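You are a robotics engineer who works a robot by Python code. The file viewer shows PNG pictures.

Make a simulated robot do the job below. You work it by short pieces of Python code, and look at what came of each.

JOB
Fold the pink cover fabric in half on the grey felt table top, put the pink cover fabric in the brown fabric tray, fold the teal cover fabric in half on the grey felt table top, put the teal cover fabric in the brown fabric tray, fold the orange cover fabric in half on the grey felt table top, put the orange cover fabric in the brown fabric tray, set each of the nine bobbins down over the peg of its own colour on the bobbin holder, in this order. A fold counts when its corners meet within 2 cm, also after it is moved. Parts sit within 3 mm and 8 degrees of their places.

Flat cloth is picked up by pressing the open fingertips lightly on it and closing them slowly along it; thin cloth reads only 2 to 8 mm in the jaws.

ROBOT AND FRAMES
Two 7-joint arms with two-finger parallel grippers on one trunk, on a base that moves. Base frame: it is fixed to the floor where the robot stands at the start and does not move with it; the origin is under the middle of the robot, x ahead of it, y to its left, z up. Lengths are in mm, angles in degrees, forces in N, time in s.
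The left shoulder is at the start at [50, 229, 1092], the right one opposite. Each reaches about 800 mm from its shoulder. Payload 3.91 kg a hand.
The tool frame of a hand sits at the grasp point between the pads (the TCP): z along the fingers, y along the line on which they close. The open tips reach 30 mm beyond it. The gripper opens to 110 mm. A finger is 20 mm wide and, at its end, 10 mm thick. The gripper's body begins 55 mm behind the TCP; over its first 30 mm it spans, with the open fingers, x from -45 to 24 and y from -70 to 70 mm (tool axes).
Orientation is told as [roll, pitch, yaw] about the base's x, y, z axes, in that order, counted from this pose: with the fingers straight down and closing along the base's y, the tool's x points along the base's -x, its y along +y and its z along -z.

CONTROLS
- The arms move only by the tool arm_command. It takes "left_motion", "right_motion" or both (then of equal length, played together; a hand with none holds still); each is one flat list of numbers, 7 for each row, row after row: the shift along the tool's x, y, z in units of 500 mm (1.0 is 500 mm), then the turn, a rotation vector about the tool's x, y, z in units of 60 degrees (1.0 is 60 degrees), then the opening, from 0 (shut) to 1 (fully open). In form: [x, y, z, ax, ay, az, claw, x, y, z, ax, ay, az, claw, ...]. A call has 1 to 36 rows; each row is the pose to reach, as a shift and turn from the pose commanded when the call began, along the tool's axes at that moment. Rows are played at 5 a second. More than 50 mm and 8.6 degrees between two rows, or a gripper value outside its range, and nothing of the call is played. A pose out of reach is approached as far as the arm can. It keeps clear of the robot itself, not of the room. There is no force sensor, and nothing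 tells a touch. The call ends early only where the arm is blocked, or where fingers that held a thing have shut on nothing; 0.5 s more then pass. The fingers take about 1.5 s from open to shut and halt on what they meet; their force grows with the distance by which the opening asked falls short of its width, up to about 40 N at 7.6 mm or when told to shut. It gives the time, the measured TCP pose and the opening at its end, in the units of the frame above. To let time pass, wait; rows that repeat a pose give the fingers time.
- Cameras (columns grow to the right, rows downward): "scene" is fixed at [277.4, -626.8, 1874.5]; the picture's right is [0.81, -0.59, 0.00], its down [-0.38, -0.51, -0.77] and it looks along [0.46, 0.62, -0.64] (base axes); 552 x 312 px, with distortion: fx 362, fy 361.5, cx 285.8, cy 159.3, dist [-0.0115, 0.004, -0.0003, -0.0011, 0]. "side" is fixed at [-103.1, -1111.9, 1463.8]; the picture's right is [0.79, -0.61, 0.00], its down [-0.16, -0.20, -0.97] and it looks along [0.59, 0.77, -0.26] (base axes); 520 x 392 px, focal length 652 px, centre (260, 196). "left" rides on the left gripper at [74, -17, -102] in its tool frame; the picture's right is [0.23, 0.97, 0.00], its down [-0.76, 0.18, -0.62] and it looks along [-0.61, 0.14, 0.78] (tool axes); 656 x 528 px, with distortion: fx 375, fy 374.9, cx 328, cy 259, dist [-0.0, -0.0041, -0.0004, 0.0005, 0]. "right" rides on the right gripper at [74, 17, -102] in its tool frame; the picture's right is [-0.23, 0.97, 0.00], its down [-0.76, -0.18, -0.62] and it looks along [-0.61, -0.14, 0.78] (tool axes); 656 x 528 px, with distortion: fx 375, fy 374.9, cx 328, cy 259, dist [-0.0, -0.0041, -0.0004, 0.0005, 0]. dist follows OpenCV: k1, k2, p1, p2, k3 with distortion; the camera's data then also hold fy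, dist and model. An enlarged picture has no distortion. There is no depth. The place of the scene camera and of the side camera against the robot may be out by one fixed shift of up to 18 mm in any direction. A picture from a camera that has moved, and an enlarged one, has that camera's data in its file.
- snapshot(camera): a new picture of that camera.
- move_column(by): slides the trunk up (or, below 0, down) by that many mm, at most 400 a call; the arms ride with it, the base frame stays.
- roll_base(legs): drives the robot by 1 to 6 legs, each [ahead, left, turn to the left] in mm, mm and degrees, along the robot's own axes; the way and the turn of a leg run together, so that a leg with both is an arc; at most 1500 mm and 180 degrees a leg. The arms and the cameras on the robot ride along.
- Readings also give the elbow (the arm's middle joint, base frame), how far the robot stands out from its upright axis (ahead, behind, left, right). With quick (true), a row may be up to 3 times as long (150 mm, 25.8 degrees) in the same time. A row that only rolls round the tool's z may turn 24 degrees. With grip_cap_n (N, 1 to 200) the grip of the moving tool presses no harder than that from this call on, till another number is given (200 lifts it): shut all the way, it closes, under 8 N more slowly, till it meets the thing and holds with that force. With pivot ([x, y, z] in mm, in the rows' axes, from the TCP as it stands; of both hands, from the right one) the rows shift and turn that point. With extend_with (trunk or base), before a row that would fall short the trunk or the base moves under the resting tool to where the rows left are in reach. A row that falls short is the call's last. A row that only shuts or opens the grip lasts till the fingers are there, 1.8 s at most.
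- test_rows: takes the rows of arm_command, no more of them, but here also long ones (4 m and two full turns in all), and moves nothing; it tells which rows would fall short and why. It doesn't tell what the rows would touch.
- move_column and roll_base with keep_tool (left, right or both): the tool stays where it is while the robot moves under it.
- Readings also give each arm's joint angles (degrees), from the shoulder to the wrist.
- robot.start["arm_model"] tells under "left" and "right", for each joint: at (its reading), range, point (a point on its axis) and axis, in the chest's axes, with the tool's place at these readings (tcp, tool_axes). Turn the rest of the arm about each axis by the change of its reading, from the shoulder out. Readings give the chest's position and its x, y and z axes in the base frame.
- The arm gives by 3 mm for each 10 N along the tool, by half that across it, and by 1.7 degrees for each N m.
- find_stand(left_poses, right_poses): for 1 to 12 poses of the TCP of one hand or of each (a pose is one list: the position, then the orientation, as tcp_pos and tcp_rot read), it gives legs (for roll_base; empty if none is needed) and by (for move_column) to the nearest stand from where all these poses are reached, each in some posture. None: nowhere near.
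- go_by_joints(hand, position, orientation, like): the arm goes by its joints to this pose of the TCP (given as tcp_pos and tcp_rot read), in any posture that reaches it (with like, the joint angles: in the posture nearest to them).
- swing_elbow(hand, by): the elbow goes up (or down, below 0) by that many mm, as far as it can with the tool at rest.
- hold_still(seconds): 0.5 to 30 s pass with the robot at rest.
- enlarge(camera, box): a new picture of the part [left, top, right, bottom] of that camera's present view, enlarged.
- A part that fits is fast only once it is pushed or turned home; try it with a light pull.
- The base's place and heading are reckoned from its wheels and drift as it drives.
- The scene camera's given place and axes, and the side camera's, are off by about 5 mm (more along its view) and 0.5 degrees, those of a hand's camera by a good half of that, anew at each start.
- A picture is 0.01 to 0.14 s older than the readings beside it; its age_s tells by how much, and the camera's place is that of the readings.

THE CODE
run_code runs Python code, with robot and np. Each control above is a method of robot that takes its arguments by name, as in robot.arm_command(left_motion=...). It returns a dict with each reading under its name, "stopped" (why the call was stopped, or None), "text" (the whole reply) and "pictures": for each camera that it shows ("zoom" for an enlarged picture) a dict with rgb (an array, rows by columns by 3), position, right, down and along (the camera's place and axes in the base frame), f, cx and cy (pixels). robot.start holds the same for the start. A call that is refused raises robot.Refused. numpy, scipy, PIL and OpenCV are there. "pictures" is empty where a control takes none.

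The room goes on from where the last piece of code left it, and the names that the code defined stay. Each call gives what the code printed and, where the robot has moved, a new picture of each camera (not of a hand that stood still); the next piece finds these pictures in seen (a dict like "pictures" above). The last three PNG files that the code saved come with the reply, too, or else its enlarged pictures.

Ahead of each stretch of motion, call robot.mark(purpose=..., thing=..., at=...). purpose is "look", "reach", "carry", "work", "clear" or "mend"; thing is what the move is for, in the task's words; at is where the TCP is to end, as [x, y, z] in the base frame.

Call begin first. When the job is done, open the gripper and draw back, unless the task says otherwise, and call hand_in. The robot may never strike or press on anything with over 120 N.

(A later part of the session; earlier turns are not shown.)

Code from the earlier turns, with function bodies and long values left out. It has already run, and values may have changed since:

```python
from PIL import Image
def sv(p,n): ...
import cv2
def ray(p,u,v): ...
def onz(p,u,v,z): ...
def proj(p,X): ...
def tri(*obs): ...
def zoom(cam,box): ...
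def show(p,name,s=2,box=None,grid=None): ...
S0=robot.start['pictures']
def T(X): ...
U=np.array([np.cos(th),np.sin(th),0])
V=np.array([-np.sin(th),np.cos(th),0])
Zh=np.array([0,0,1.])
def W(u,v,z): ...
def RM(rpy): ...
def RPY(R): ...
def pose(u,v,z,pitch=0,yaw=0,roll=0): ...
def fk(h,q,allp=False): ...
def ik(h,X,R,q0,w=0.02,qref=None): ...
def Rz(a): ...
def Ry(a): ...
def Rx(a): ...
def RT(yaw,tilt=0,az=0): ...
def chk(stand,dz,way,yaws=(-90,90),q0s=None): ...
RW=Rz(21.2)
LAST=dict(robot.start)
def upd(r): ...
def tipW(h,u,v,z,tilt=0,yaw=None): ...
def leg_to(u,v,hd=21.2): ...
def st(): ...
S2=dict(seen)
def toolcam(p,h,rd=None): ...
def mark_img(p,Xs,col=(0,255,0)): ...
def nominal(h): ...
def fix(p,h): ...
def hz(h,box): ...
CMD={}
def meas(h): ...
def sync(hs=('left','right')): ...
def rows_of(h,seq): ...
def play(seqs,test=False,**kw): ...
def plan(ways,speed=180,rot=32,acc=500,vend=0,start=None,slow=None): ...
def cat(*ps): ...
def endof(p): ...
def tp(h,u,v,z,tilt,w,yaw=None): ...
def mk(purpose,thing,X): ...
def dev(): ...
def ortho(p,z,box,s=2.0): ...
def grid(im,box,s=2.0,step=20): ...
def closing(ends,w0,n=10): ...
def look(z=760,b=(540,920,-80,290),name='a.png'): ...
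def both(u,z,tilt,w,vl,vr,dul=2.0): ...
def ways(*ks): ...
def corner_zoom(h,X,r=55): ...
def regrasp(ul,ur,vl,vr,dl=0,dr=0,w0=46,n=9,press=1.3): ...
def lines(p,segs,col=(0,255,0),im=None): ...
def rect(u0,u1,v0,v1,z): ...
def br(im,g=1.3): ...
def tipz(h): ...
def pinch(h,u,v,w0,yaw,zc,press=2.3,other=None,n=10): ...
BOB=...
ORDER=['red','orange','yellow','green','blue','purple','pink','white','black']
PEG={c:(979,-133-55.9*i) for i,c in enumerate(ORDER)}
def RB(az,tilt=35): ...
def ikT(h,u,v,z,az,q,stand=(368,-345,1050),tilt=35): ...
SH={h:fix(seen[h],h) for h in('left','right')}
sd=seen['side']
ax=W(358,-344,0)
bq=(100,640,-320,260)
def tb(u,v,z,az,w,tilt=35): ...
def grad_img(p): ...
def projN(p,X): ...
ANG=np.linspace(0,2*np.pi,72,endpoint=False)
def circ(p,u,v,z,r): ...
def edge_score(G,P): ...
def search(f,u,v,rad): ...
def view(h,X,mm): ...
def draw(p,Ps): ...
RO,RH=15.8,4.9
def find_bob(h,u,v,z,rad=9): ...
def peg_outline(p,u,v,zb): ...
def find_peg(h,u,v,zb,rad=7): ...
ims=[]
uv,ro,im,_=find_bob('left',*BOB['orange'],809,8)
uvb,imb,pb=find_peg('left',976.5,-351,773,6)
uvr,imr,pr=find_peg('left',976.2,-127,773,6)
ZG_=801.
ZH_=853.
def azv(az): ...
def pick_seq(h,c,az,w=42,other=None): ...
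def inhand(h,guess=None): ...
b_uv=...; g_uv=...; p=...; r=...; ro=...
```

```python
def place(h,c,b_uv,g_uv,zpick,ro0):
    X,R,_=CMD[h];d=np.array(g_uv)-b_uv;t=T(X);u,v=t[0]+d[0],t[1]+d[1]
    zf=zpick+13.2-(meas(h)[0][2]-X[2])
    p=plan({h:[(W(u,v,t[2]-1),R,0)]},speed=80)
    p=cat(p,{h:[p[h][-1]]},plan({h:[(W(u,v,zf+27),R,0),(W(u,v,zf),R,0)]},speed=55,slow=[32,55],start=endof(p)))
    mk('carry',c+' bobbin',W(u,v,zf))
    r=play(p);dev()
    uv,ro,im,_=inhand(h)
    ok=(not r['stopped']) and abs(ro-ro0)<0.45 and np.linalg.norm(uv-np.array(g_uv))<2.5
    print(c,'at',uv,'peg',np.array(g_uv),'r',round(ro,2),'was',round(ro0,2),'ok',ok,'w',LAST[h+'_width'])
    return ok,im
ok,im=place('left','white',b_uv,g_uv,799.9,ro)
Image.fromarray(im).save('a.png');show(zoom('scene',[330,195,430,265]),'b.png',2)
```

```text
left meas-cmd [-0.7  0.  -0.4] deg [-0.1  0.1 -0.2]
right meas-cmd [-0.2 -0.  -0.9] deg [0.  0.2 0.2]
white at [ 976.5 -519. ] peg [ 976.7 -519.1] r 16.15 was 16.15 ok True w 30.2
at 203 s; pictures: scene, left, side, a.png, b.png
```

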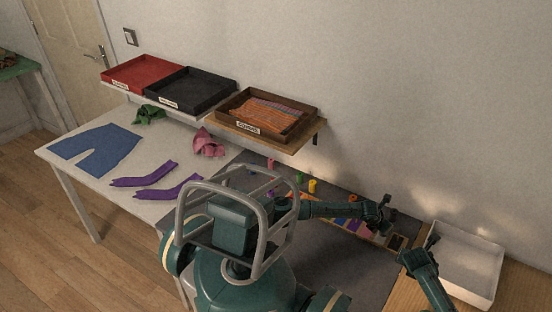

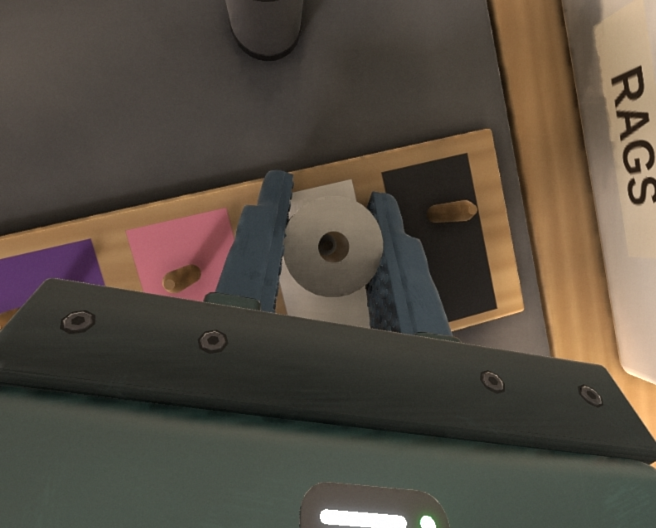

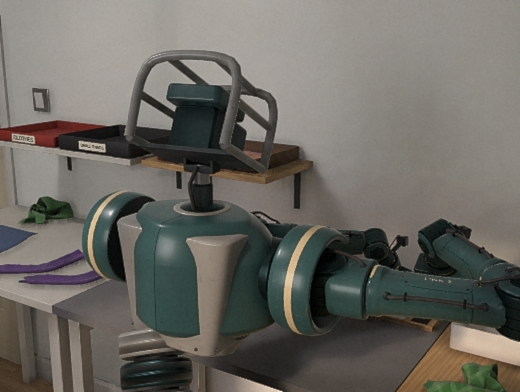

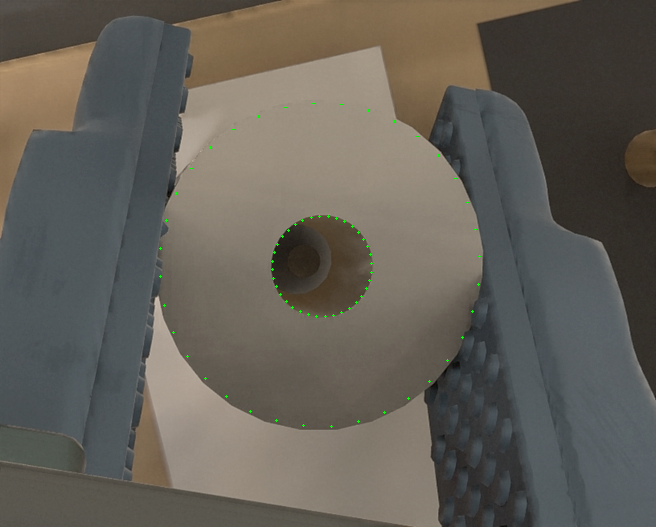

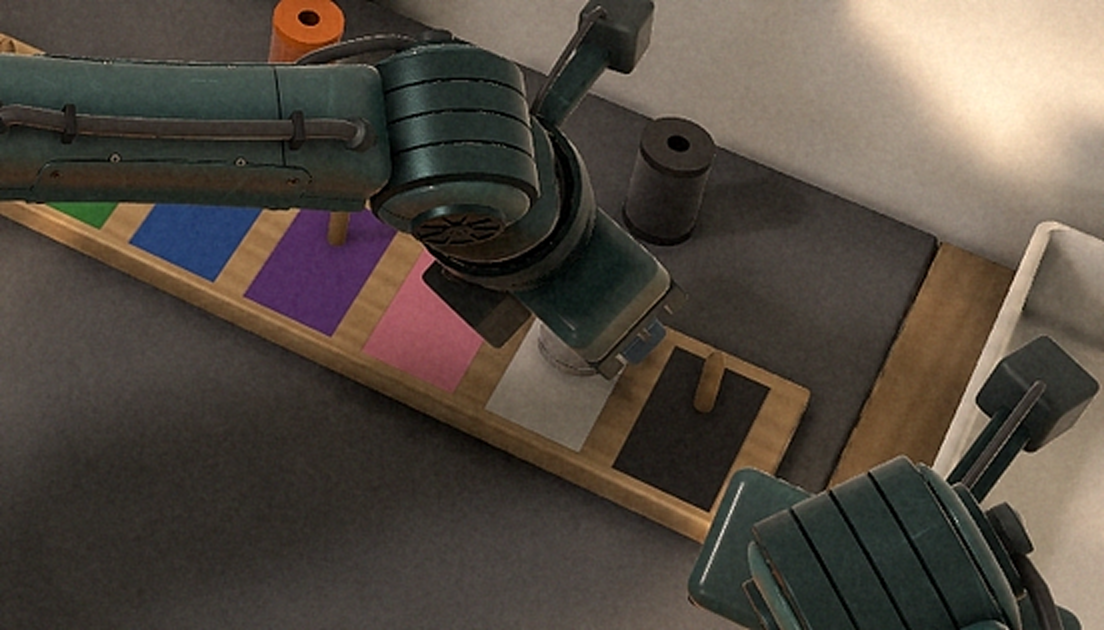

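```python
for i,c in enumerate(ORDER): PEG[c]=(976.2+0.08*i,-126.7-56.05*i)
def release_ways(h,az,w=42):
    t=T(CMD[h][0]);d=azv(az)
    return [(CMD[h][0],CMD[h][1],w)],[tb(t[0]-8*d[0],t[1]-8*d[1],t[2]+20,az,w),tb(t[0]-24*d[0],t[1]-24*d[1],854,az,w)]
def grab(h,c,az,pre,w=42,slow=None,zg=None):
    u,v=BOB[c];d=azv(az);zg=zg or ZG_
    ws=list(pre)+[tb(u-26*d[0],v-26*d[1],zg+32,az,w),tb(u,v,zg,az,w)]
    p=plan({h:ws},speed=200,slow=(slow or [200]*len(pre))+[130,65])
    p[h].append((p[h][-1][0],p[h][-1][1],0.))
    r=robot.test_rows(**{h+'_motion':rows_of(h,p[h][::2]+p[h][-1:])})
    if 'every row' not in r['text']: print(r['text']);return None
    mk('reach',c+' bobbin',W(u,v,zg))
    r=play(p,grip_cap_n=14)
    print(c,'grip',LAST[h+'_width'],T(meas(h)[0]),'elbow',T(np.array(LAST[h+'_elbow'])))
    if r['stopped'] or not 27<LAST[h+'_width']<34: return None
    return meas(h)[0][2]
def carry(h,c,az,via,slow=None,zh=None):
    pu,pv=PEG[c];zh=zh or ZH_
    p=plan({h:list(via)+[tb(pu,pv,zh,az,0)]},speed=190,slow=(slow or [80]+[190]*(len(via)-1))+[130])
    r=robot.test_rows(**{h+'_motion':rows_of(h,p[h][::2]+p[h][-1:])})
    if 'every row' not in r['text']: print(r['text']);return False
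    mk('carry',c+' bobbin',W(pu,pv,813))
    r=play(p);return not r['stopped']
def insert(h,c,zpick):
    b_uv,ro0,im0,_=inhand(h);g=np.array(PEG[c]);d=g-b_uv
    print('hover offset',d,'r',round(ro0,2),'elbow',T(np.array(LAST[h+'_elbow'])))
    if np.linalg.norm(d)>4.5 or not 15.6<ro0<16.7: return False,im0
    X,R,_=CMD[h];t=T(X);u,v=t[0]+d[0],t[1]+d[1]
    zf=zpick+13.2-(meas(h)[0][2]-X[2])
    p=plan({h:[(W(u,v,zf+36),R,0),(W(u,v,zf+26),R,0),(W(u,v,zf),R,0)]},speed=60,slow=[40,30,60])
    r=play(p);e=T(meas(h)[0]-CMD[h][0])
    uv,ro,im,_=inhand(h)
    ok=(not r['stopped']) and abs(ro-ro0)<0.45 and np.linalg.norm(uv-g)<2.5 and e[2]<1.5
    print(c,'at',uv,'peg',g,'r',round(ro,2),'give',e,'ok',ok)
    return ok,im
def letgo(h,c,az):
    a,b_=release_ways(h,az)
    mk('clear',c+' bobbin',b_[-1][0]);return a,b_
def release(h,c,az,then=(),slow=()):
    a,b_=letgo(h,c,az)
    p=plan({h:b_+list(then)},speed=200,slow=[60,110]+list(slow),start={h:a[0]})
    return play(cat({h:a},p))
IMS={'white':im}
release('left','white',-24,[tb(950,-400,856,-18,42),tb(985,-215,850,-8,42)],[200,200])
uv,ro,im1,_=find_bob('left',*BOB['yellow'],809,5);print('yellow',uv,ro)
if 15.6<ro<16.5: BOB['yellow']=uv
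zp=grab('left','yellow',-5,[])
if zp:
    u,v=BOB['yellow']
    uvg,rog,img,_=find_bob('left',*BOB['green'],809,8);print('green',uvg,rog)
    if carry('left','yellow',-13,[tb(u-2,v-1,828,-5,0),tb(u-22,v-20,851,-8,0)]):
        ok,im=insert('left','yellow',zp);IMS['yellow']=im
        Image.fromarray(np.hstack([im,img])).save('a.png')
```

```text
yellow (np.float64(1050.8), np.float64(-164.89999999999998)) 16.050000000000036
yellow grip 31.3 [1050.7 -165.1  799.3] elbow [ 692.3    3.9 1002. ]
green (np.float64(1067.2), np.float64(-90.9)) 16.100000000000037
hover offset [-0.  -0.6] r 16.15 elbow [ 686.9   23.2 1030.1]
yellow at [ 976.  -239.2] peg [ 976.4 -238.8] r 16.3 give [-0.5 -0.6  0.1] ok True
at 213 s; pictures: scene, left, side, a.png
```

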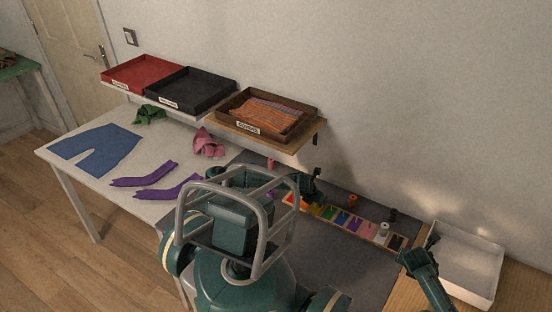

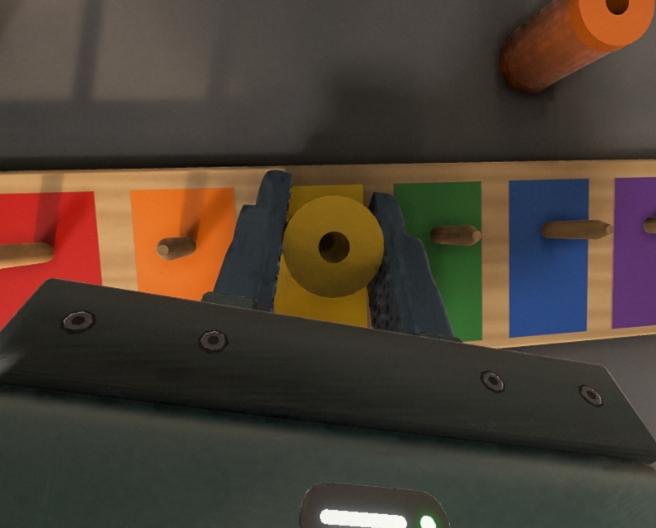

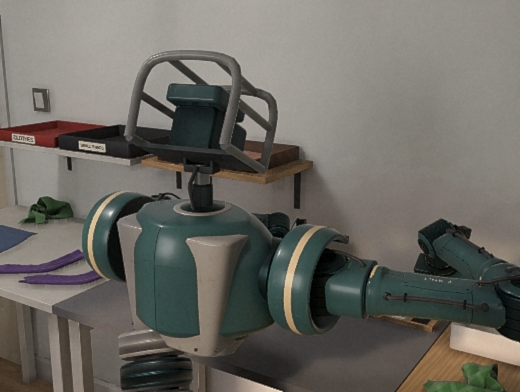

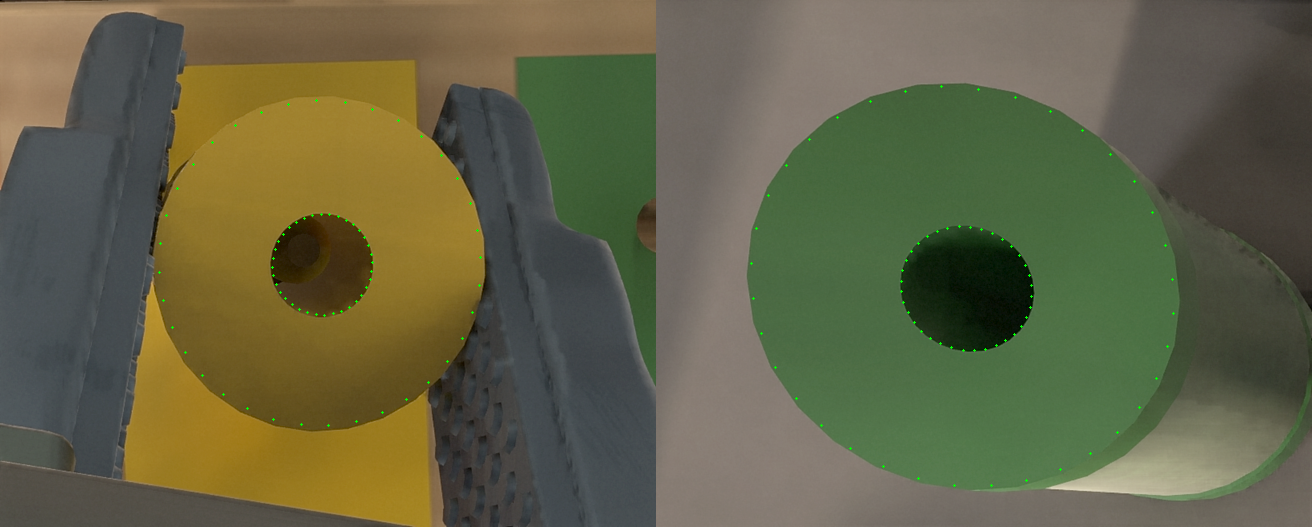

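```python
BOB['green']=uvg
def release(h,c,az,then=(),slow=(),back=20,w=42):
    t=T(CMD[h][0]);d=azv(az);a=(CMD[h][0],CMD[h][1],w)
    b_=[tb(t[0]-0.3*back*d[0],t[1]-0.3*back*d[1],t[2]+22,az,w),tb(t[0]-back*d[0],t[1]-back*d[1],856,az,w)]
    p=cat({h:[a]},plan({h:b_+list(then)},speed=200,slow=[70,120]+list(slow),start={h:a}))
    r=robot.test_rows(**{h+'_motion':rows_of(h,p[h][::2]+p[h][-1:])})
    if 'every row' not in r['text']: print(r['text']);raise SystemExit
    mk('clear',c+' bobbin',p[h][-1][0])
    return play(p)
def refind(h,c,rad=6):
    uv,ro,im,_=find_bob(h,*BOB[c],809 if h=='left' else 806.5,rad);print(c,'seen at',np.array(uv),round(ro,2))
    assert 15.5<ro<16.6
    BOB[c]=uv;return im
release('left','yellow',-13,[tb(1005,-325,852,-18,42)],[160],back=2)
im0=refind('left','orange')
zp=grab('left','orange',-19,[])
if zp:
    u,v=BOB['orange']
    if carry('left','orange',-7,[tb(u-2,v+2,826,-19,0),tb(1042,-290,851,-15,0),tb(1022,-212,853,-9,0)]):
        ok,im=insert('left','orange',zp);IMS['orange']=im
        Image.fromarray(np.hstack([im0,im])).save('a.png')
```

```text
orange seen at [1061.4 -350.6] 16.0
orange grip 29.4 [1060.6 -350.3  799.7] elbow [ 714.1 -144.2  997. ]
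hover offset [-0.3 -0.3] r 16.15 elbow [ 669.    54.8 1031. ]
orange at [ 977.  -182.4] peg [ 976.3 -182.8] r 16.15 give [ 0.2 -0.1  0.4] ok True
at 222 s; pictures: scene, left, side, a.png
```

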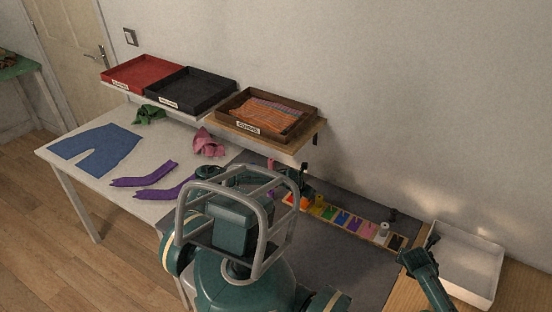

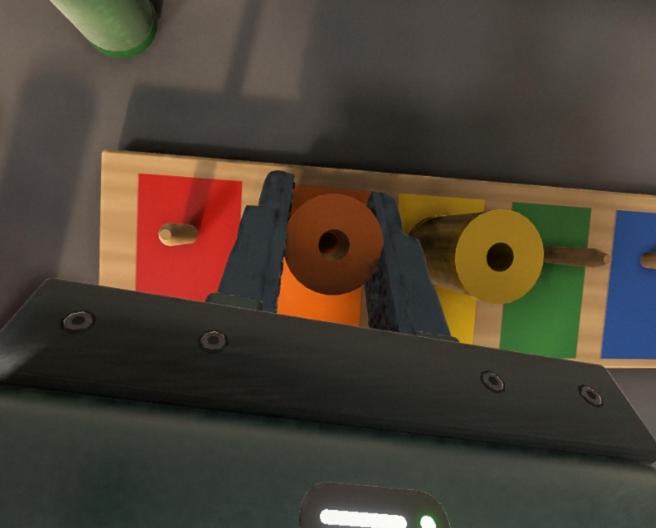

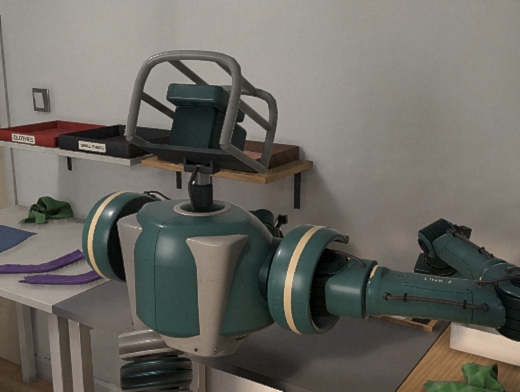

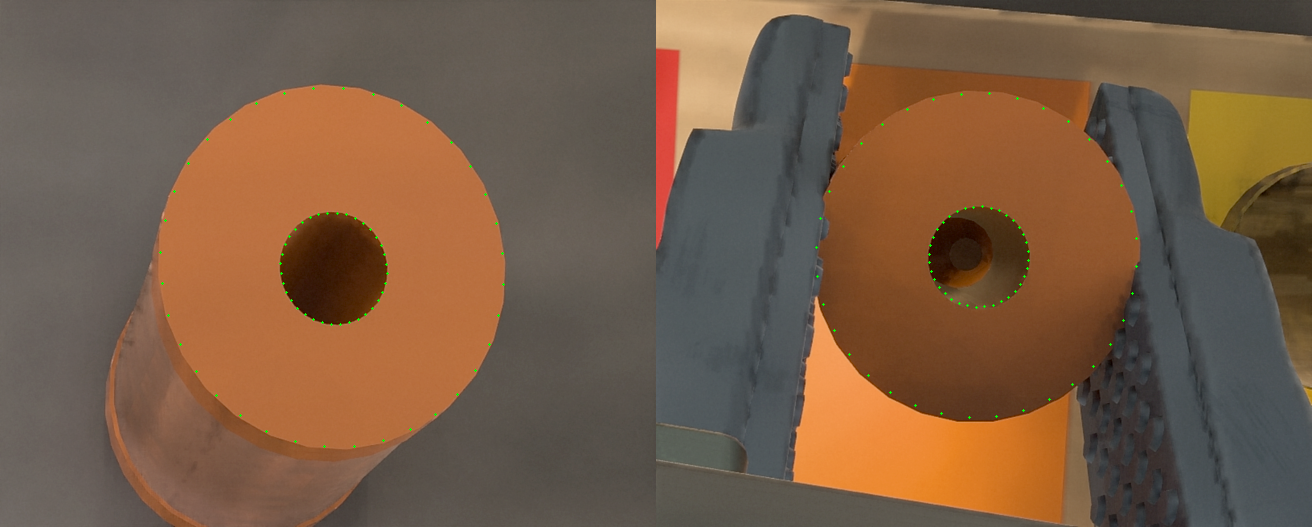

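```python
release('left','orange',-7,[tb(1008,-108,852,1,42)],[160],back=2,w=40)
im0=refind('left','green')
zp=grab('left','green',2,[])
if zp:
    u,v=BOB['green']
    if carry('left','green',-15,[tb(u-2,v-2,826,2,0),tb(1050,-160,850,-4,0),tb(1035,-250,853,-11,0),tb(1008,-290,853,-14,0)]):
        ok,im=insert('left','green',zp);IMS['green']=im
        Image.fromarray(np.hstack([im0,im])).save('a.png')
```

```text
green seen at [1067.6  -91.2] 16.0
green grip 31.3 [1067.3  -91.2  799.4] elbow [ 684.9   20.8 1005.1]
hover offset [0.8 0.1] r 16.4 elbow [ 704.1  -18.1 1028.9]
green at [ 976.8 -294.8] peg [ 976.4 -294.8] r 16.25 give [-0.  -0.5 -0.1] ok True
at 231 s; pictures: scene, left, side, a.png
```

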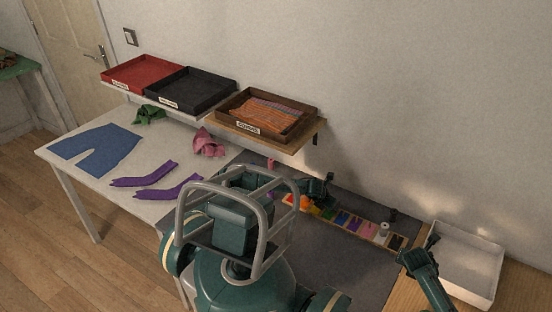

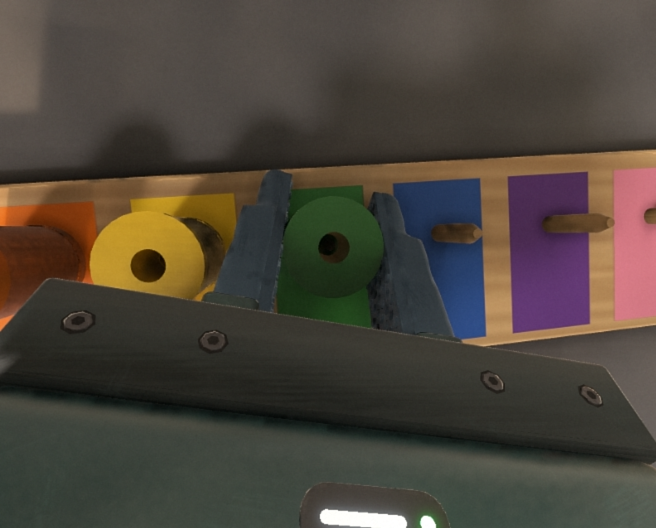

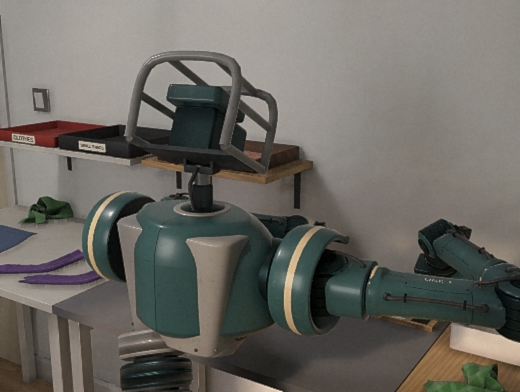

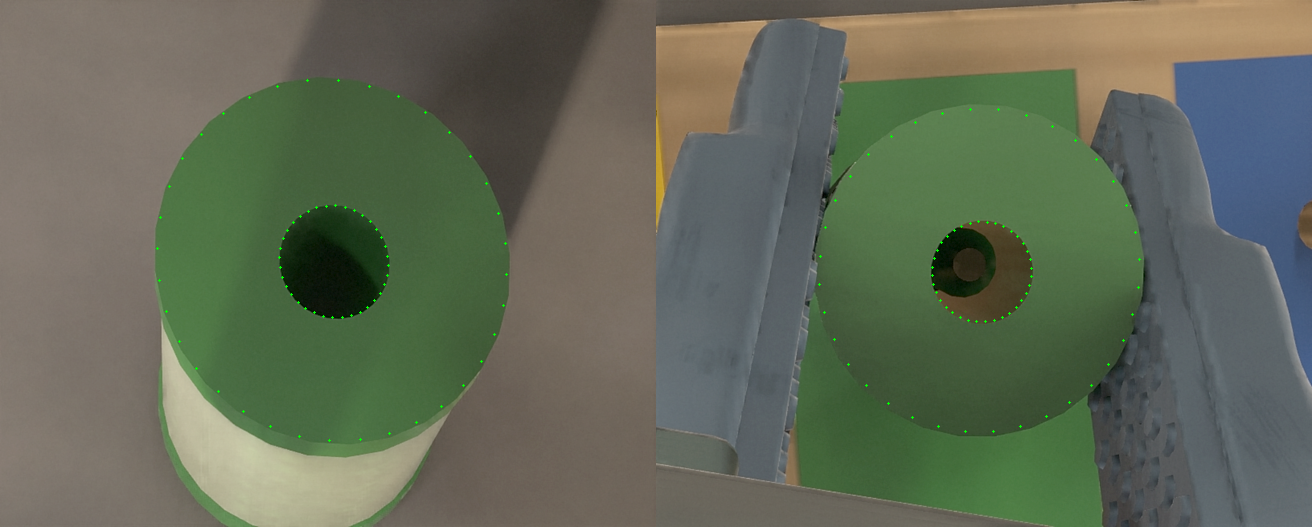

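```python
release('left','green',-15,[tb(905,-190,856,-5,42),tb(862,-52,848,8,42)],[200,200],back=24,w=40)
im0=refind('left','purple',9)
zp=grab('left','purple',8,[])
if zp:
    u,v=BOB['purple']
    if carry('left','purple',-20,[tb(u-1,v-2,826,8,0),tb(905,-130,851,0,0),tb(915,-335,853,-16,0),tb(950,-396,853,-20,0)]):
        ok,im=insert('left','purple',zp);IMS['purple']=im
        Image.fromarray(np.hstack([im0,im])).save('a.png')
```

```text
purple seen at [908.4 -42.6] 16.0
purple grip 31.6 [907.8 -42.7 799.9] elbow [ 583.5  140.4 1022. ]
hover offset [-0.3 -0.3] r 16.1 elbow [ 719.  -112.6 1026.1]
purple at [ 976.9 -406.6] peg [ 976.6 -406.9] r 16.15 give [-0.2  0.  -0.2] ok True
at 241 s; pictures: scene, left, side, a.png
```

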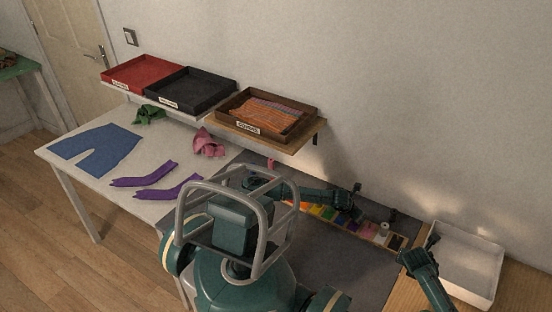

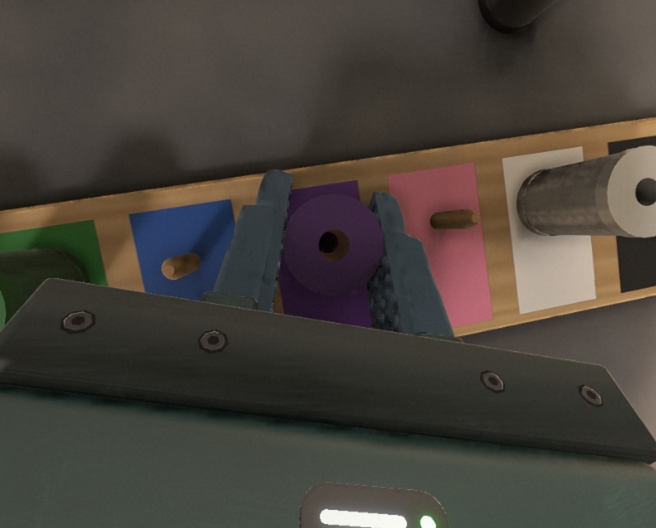

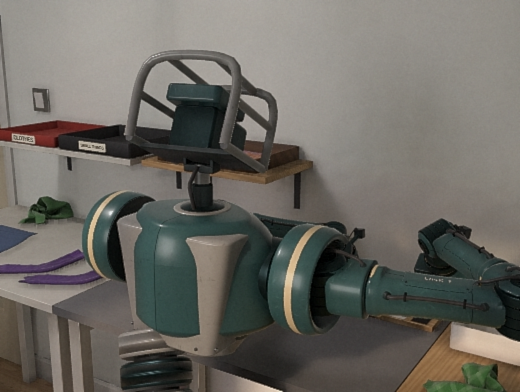

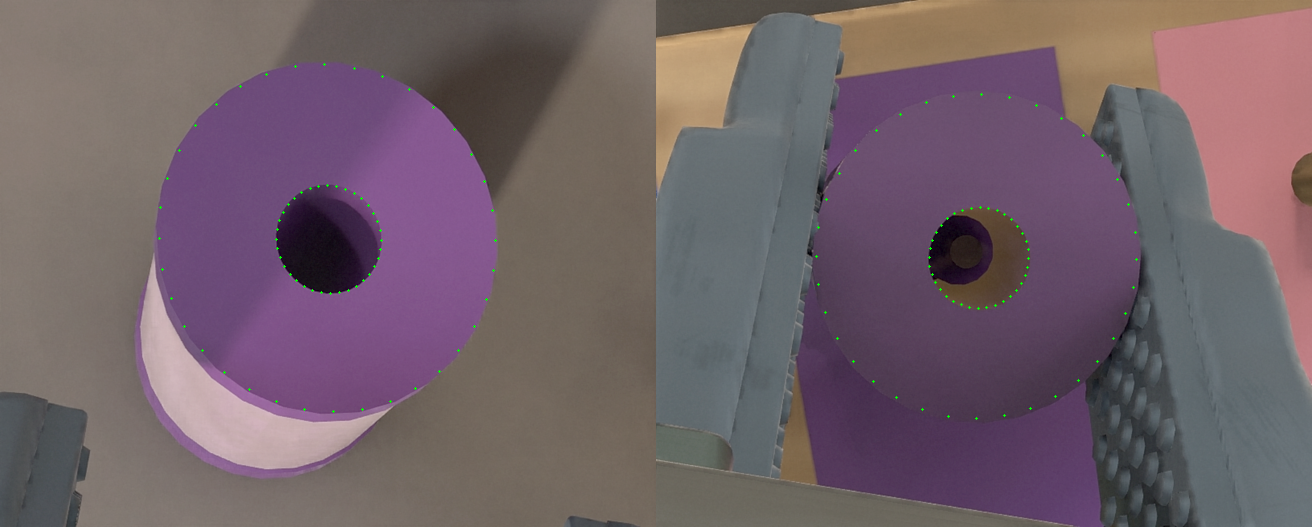

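```python
release('left','purple',-20,[tb(918,-250,856,-8,42),tb(938,-20,848,10,42)],[200,200],back=26,w=40)
im0=refind('left','red',9)
zp=grab('left','red',10,[])
if zp:
    u,v=BOB['red']
    if carry('left','red',-2,[tb(u-1,v-2,826,10,0),tb(981,-62,851,5,0)]):
        ok,im=insert('left','red',zp);IMS['red']=im
        Image.fromarray(np.hstack([im0,im])).save('a.png')
```

```text
red seen at [986.1  -7.1] 16.05
red grip 29.7 [985.9  -7.3 799.4] elbow [ 619.4  111.6 1017.9]
hover offset [ 1.2 -0.3] r 15.9 elbow [ 649.6   81.8 1037. ]
red at [ 976.6 -126.7] peg [ 976.2 -126.7] r 15.95 give [-0.  -0.4 -0.3] ok True
at 251 s; pictures: scene, left, side, a.png
```

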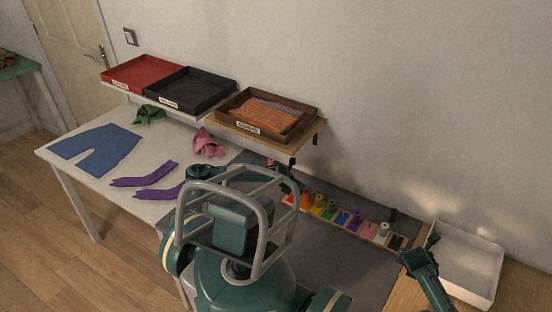

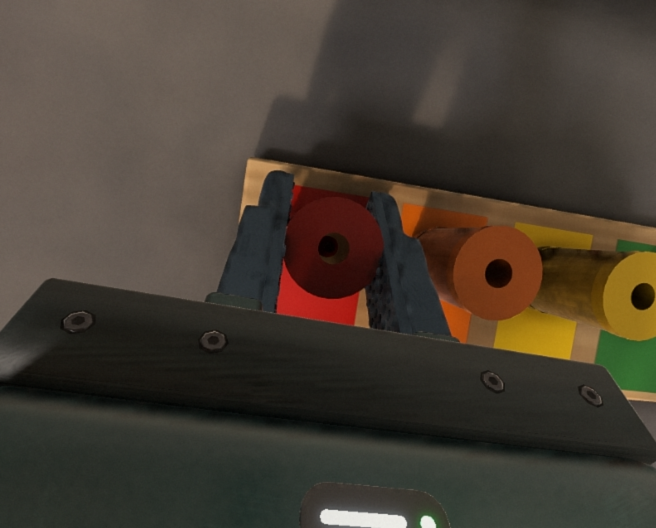

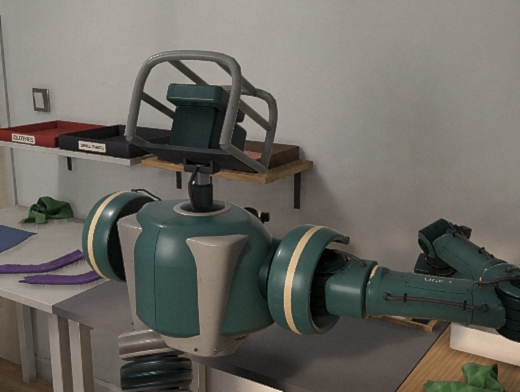

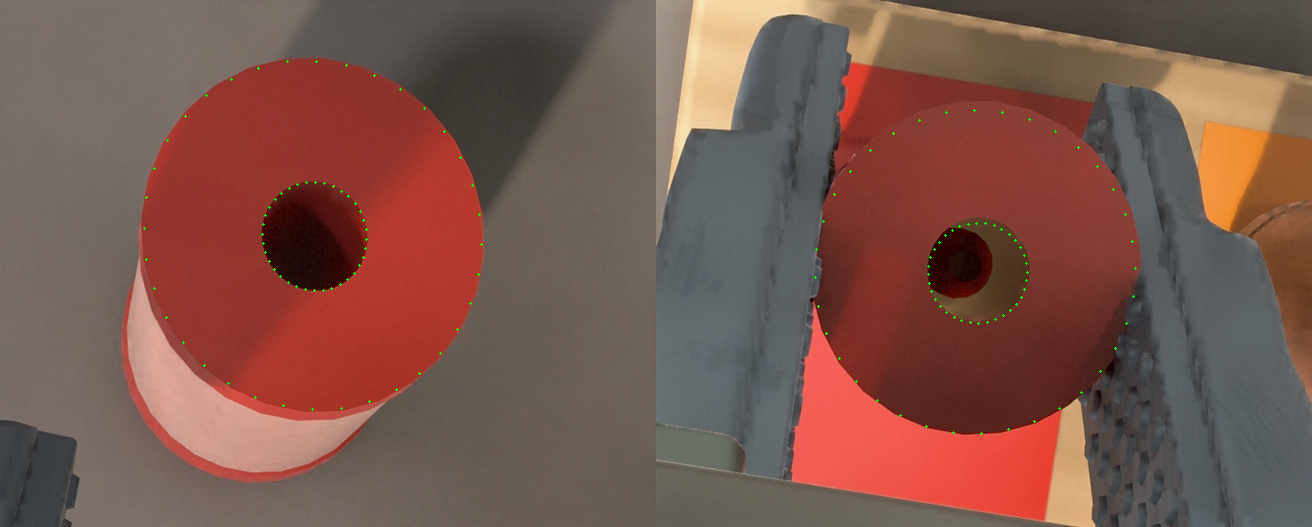

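```python
release('left','red',-2,[tb(955,0,854,11,42),tb(963,107,846,22,42)],[200,170],back=14,w=40)
im0=refind('left','blue',10)
zp=grab('left','blue',22,[])
if zp:
    u,v=BOB['blue']
    uvp,rop,imp,_=find_bob('left',*BOB['pink'],809,9);print('pink',uvp,rop)
    if carry('left','blue',-17,[tb(u-3,v-2,824,22,0),tb(965,50,846,14,0),tb(918,-90,853,2,0),tb(915,-275,853,-12,0),tb(945,-340,853,-17,0)]):
        ok,im=insert('left','blue',zp);IMS['blue']=im
        Image.fromarray(np.hstack([im0,im])).save('a.png')
```

```text
blue seen at [1002.9  127.1] 16.05
blue grip 29.4 [1002.4  127.3  799.3] elbow [ 609.3  121.  1020.1]
pink (np.float64(1078.6), np.float64(73.0)) 16.050000000000036
hover offset [0.5 0.2] r 16.35 elbow [ 715.2  -64.  1028.9]
blue at [ 976.5 -350.7] peg [ 976.5 -350.9] r 16.35 give [-0.4 -0.9 -0.6] ok True
at 262 s; pictures: scene, left, side, a.png
```

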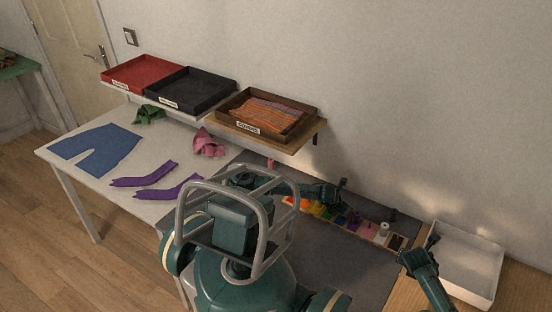

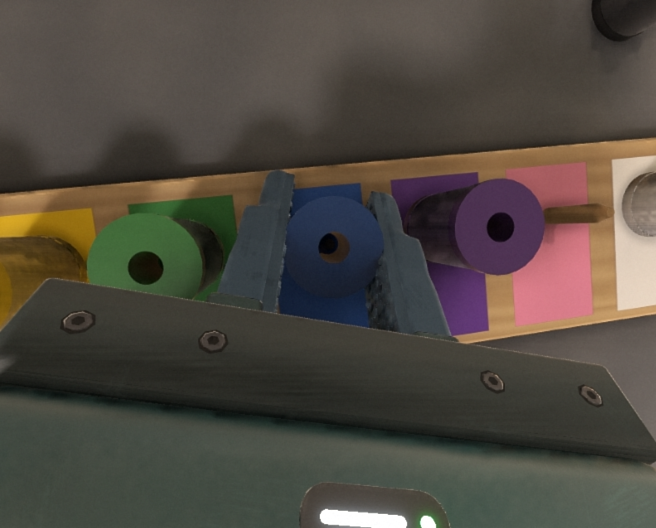

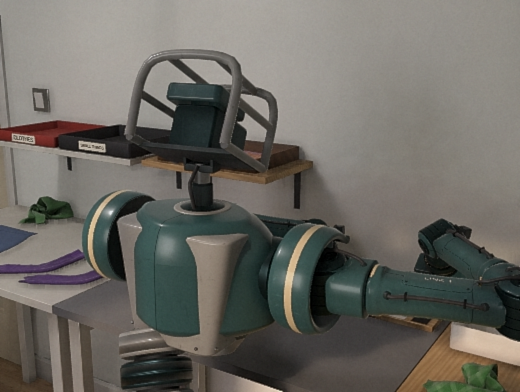

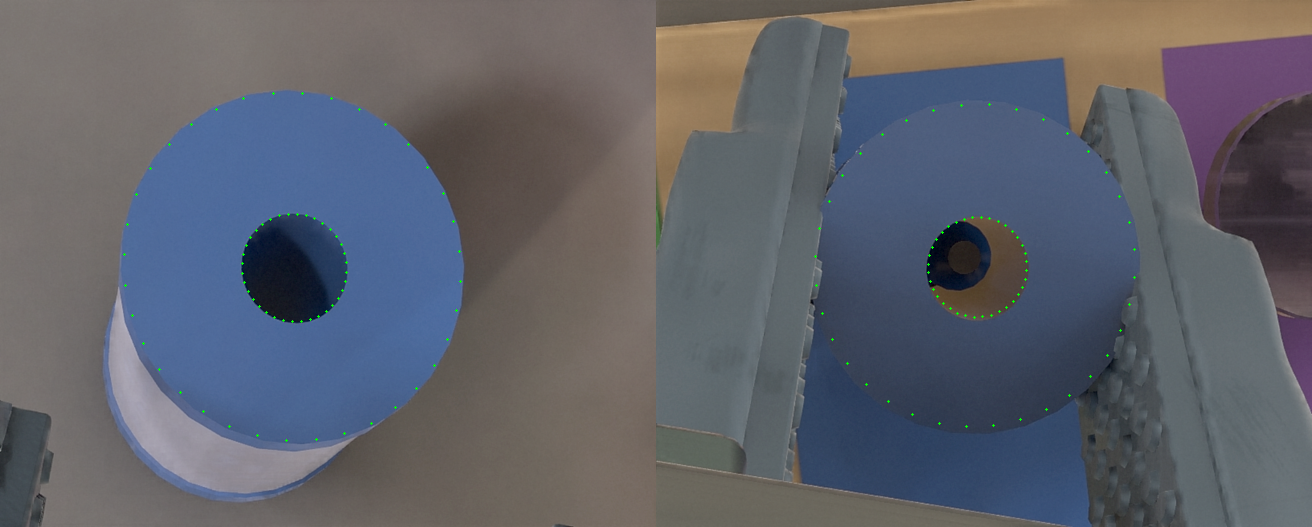

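```python
BOB['pink']=uvp
release('left','blue',-17,[tb(925,-220,857,-7,42),tb(950,-30,852,8,42),tb(1030,59,845,15,42)],[200,200,170],back=26,w=39)
im0=refind('left','pink',6)
zp=grab('left','pink',15,[])
if zp:
    u,v=BOB['pink']
    if carry('left','pink',-19,[tb(u-4,v-2,823,15,0),tb(995,10,845,10,0),tb(918,-100,853,1,0),tb(915,-385,853,-16,0),tb(945,-451,853,-19,0)]):
        ok,im=insert('left','pink',zp);IMS['pink']=im
        Image.fromarray(np.hstack([im0,im])).save('a.png')
```

```text
pink seen at [1078.1   73.5] 16.05
pink grip 31.6 [1077.5   73.4  799.6] elbow [ 675.5   38.3 1004.1]
hover offset [ 0.5 -0.9] r 16.25 elbow [ 713.9 -172.9 1025.1]
pink at [ 976.6 -463.6] peg [ 976.7 -463. ] r 16.25 give [-0.4 -0.5 -0.9] ok True
at 275 s; pictures: scene, left, side, a.png
```

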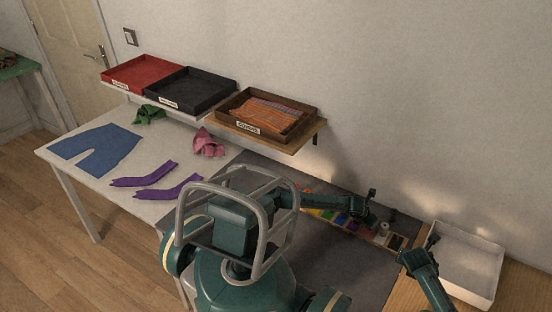

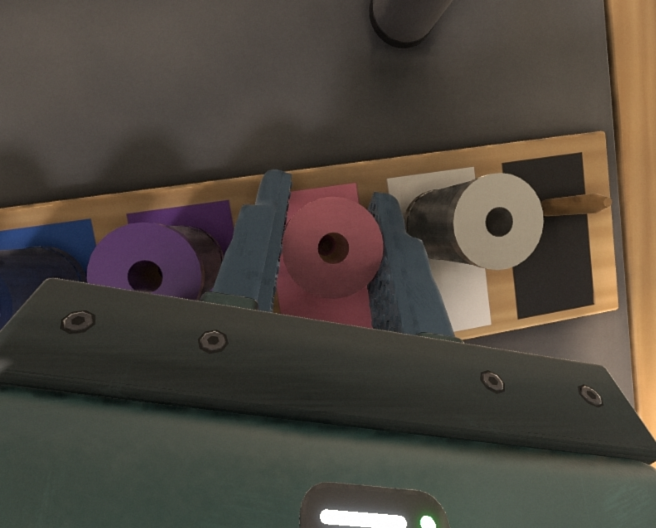

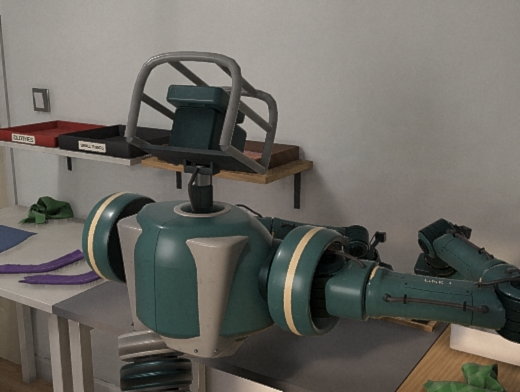

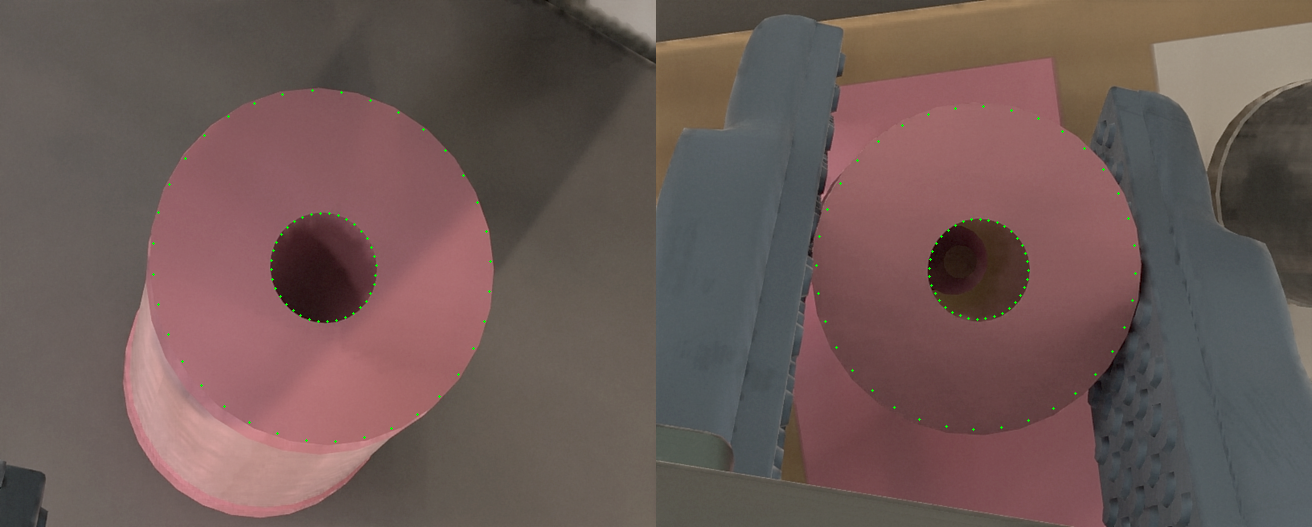

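```python
for nm,o in (('bin nearL top',[(S0['side'],451,324),(S0['scene'],414,265)]),('bin farL top',[(S0['side'],482,290),(S0['scene'],439,219)])):
    X,e=tri(*o);print(nm,T(X),e)
Rn=fix(robot.snapshot(camera='right')['pictures']['right'],'right')
X,e=tri((SH['right'],492,148),(Rn,322,128));print(T(X),e)
print(T(onz(SH['right'],494,177,760)),T(onz(Rn,330,148,760)))
```

```text
bin nearL top [ 876.  -666.8  807.2] [2.2, 2.2]
bin farL top [1136.5 -680.3  799.4] [8.0, 8.0]
[ 860.1 -674.6  784.9] [5.0, 5.0]
[ 826.7 -677.   760. ] [ 856.5 -676.8  760. ]
at 275 s; pictures: none, as the robot has not moved
```

```python
t=T(CMD['left'][0]);d=azv(-19)
a={'left':(CMD['left'][0],CMD['left'][1],39),'right':tuple(CMD['right'])}
wl=[tb(t[0]-8*d[0],t[1]-8*d[1],t[2]+22,-19,39),tb(t[0]-28*d[0],t[1]-28*d[1],860,-19,42),tb(850,-300,895,-10,60),tb(790,-170,910,0,80)]
wr=[tb(795,-678,914,0,52),tb(812,-672,912,0,52),tb(900,-620,885,1,46),tb(978,-563,860,2,44)]
p=cat({h:[a[h]] for h in a},plan({'left':wl,'right':wr},speed=200,slow=[70,120,200,170],start=a))
r=play(p,test=True)
if 'every row' in r['text']:
    mk('reach','black bobbin',W(1076,-521,799))
    play(p);st();dev()
    uv,ro,im0,_=find_bob('right',1075,-522,806.5,10);print('black',uv,ro)
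    g,im1,_=find_peg('right',972,-576,770.5,9);print('peg',g)
    Image.fromarray(np.hstack([im0,im1])).save('a.png')
```

```text
every row is in reach
left tcp [ 789.7 -169.7  909.2] tip [ 806.9 -169.8  884.7] rot [   0.3   35.1 -158.7] w 78.6 q [ 91.  54. -90. 134.  57. -84. -98.]
right tcp [ 978.6 -563.1  859. ] tip [ 995.7 -562.6  834.4] rot [  -0.1   34.8 -157.2] w 43.5 q [  90.   42.  -98.   88.   63.  -59. -126.]
base [ 358.3 -344.5] 20.6 chest [ 357.9 -343.5 1059. ] t 279.2 stopped None
left meas-cmd [-0.3  0.3 -0.8] deg [-0.2 -0.2 -0.1]
right meas-cmd [ 0.6 -0.1 -1. ] deg [-0.   0.2 -0.3]
black (np.float64(1071.1), np.float64(-532.2)) 15.55000000000003
peg (np.float64(971.4), np.float64(-585.2))
at 279 s; pictures: scene, right, left, side, a.png
```

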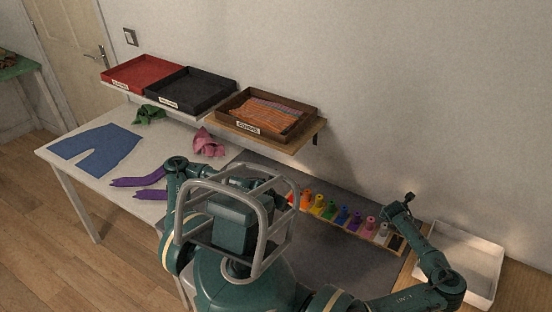

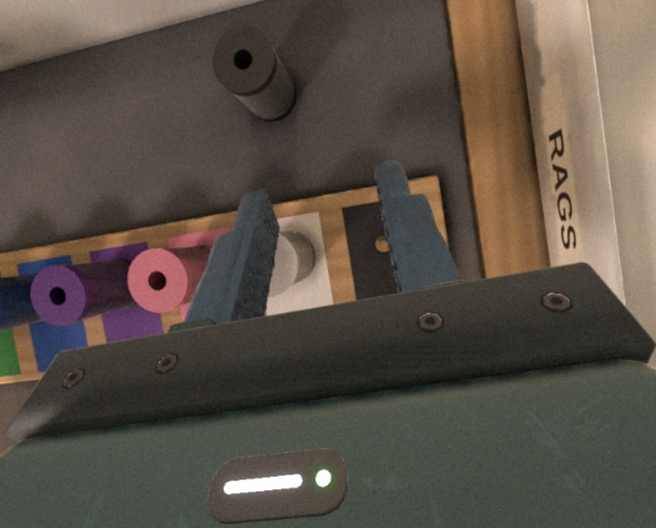

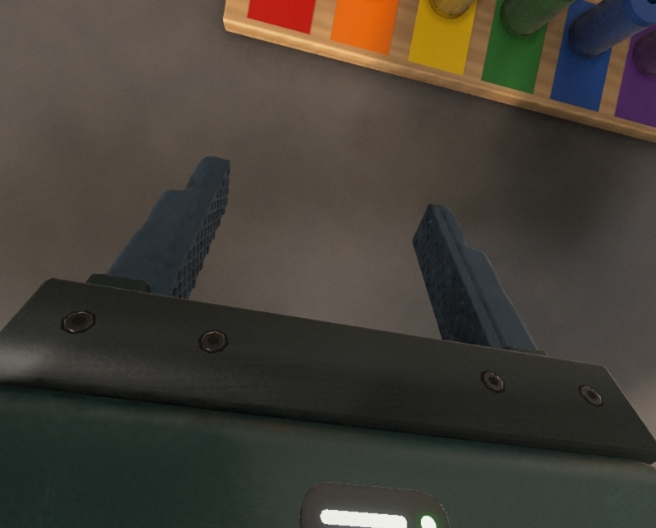

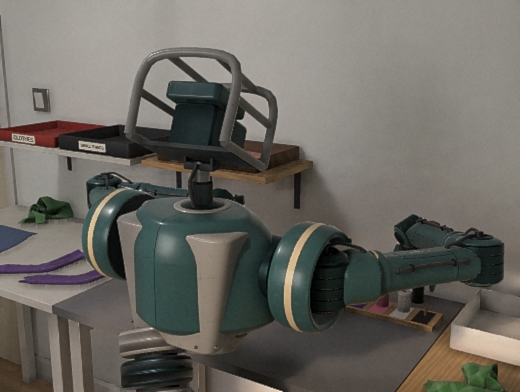

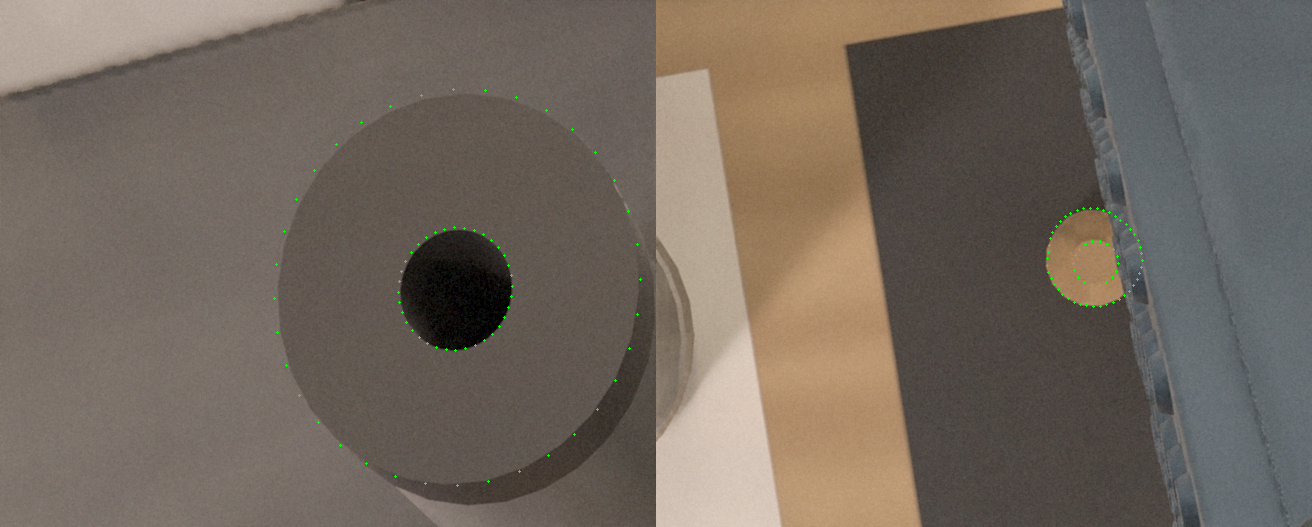

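```python
print(BOB, PEG)
print(st())
```

```text
{'blue': (np.float64(1002.9), np.float64(127.1)), 'pink': (np.float64(1078.1), np.float64(73.5)), 'red': (np.float64(986.1), np.float64(-7.100000000000007)), 'purple': (np.float64(908.4), np.float64(-42.6)), 'green': (np.float64(1067.6), np.float64(-91.20000000000002)), 'yellow': (np.float64(1050.8), np.float64(-164.89999999999998)), 'white': (1051.4, -219.0), 'orange': (np.float64(1061.4), np.float64(-350.6000000000001)), 'black': (1079, -521.5)} {'red': (976.2, -126.7), 'orange': (976.2800000000001, -182.75), 'yellow': (976.36, -238.8), 'green': (976.44, -294.84999999999997), 'blue': (976.5200000000001, -350.9), 'purple': (976.6, -406.95), 'pink': (976.6800000000001, -462.99999999999994), 'white': (976.76, -519.05), 'black': (976.84, -575.1)}
left tcp [ 789.7 -169.7  909.2] tip [ 806.9 -169.8  884.7] rot [   0.3   35.1 -158.7] w 78.6 q [ 91.  54. -90. 134.  57. -84. -98.]
right tcp [ 978.6 -563.1  859. ] tip [ 995.7 -562.6  834.4] rot [  -0.1   34.8 -157.2] w 43.5 q [  90.   42.  -98.   88.   63.  -59. -126.]
base [ 358.3 -344.5] 20.6 chest [ 357.9 -343.5 1059. ] t 279.2 stopped None
None
at 279 s; pictures: none, as the robot has not moved
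```

```python
print(RO,RH,ZG_,ZH_)
ims=[]
for z in (800,803,806.5):
    uv,ro,im,p=find_bob('right',1072,-531.5,z,7);print(z,np.array(uv),round(ro,2));ims.append(im)
s=robot.snapshot(camera='right')['pictures']['right']
from PIL import Image
Image.fromarray(s['rgb']).save('r_now.png')
def sv(im,name):
    (im if isinstance(im,Image.Image) else Image.fromarray(np.asarray(im))).save(name)
sv(ims[1],'b1.png')
uv,im,p=find_peg('right',971.4,-585.2,770,5);print('peg',uv);sv(im,'pg.png')
print(T(np.array(s['position'])))
```

```text
15.8 4.9 801.0 853.0
800 [1074.3 -530.4] 16.1
803 [1072.7 -531.3] 15.85
806.5 [1071.1 -532.2] 15.55
peg (np.float64(971.3), np.float64(-585.1000000000001))
[ 981.5 -581.4  984.8]
at 279 s; pictures: r_now.png, b1.png, pg.png
```

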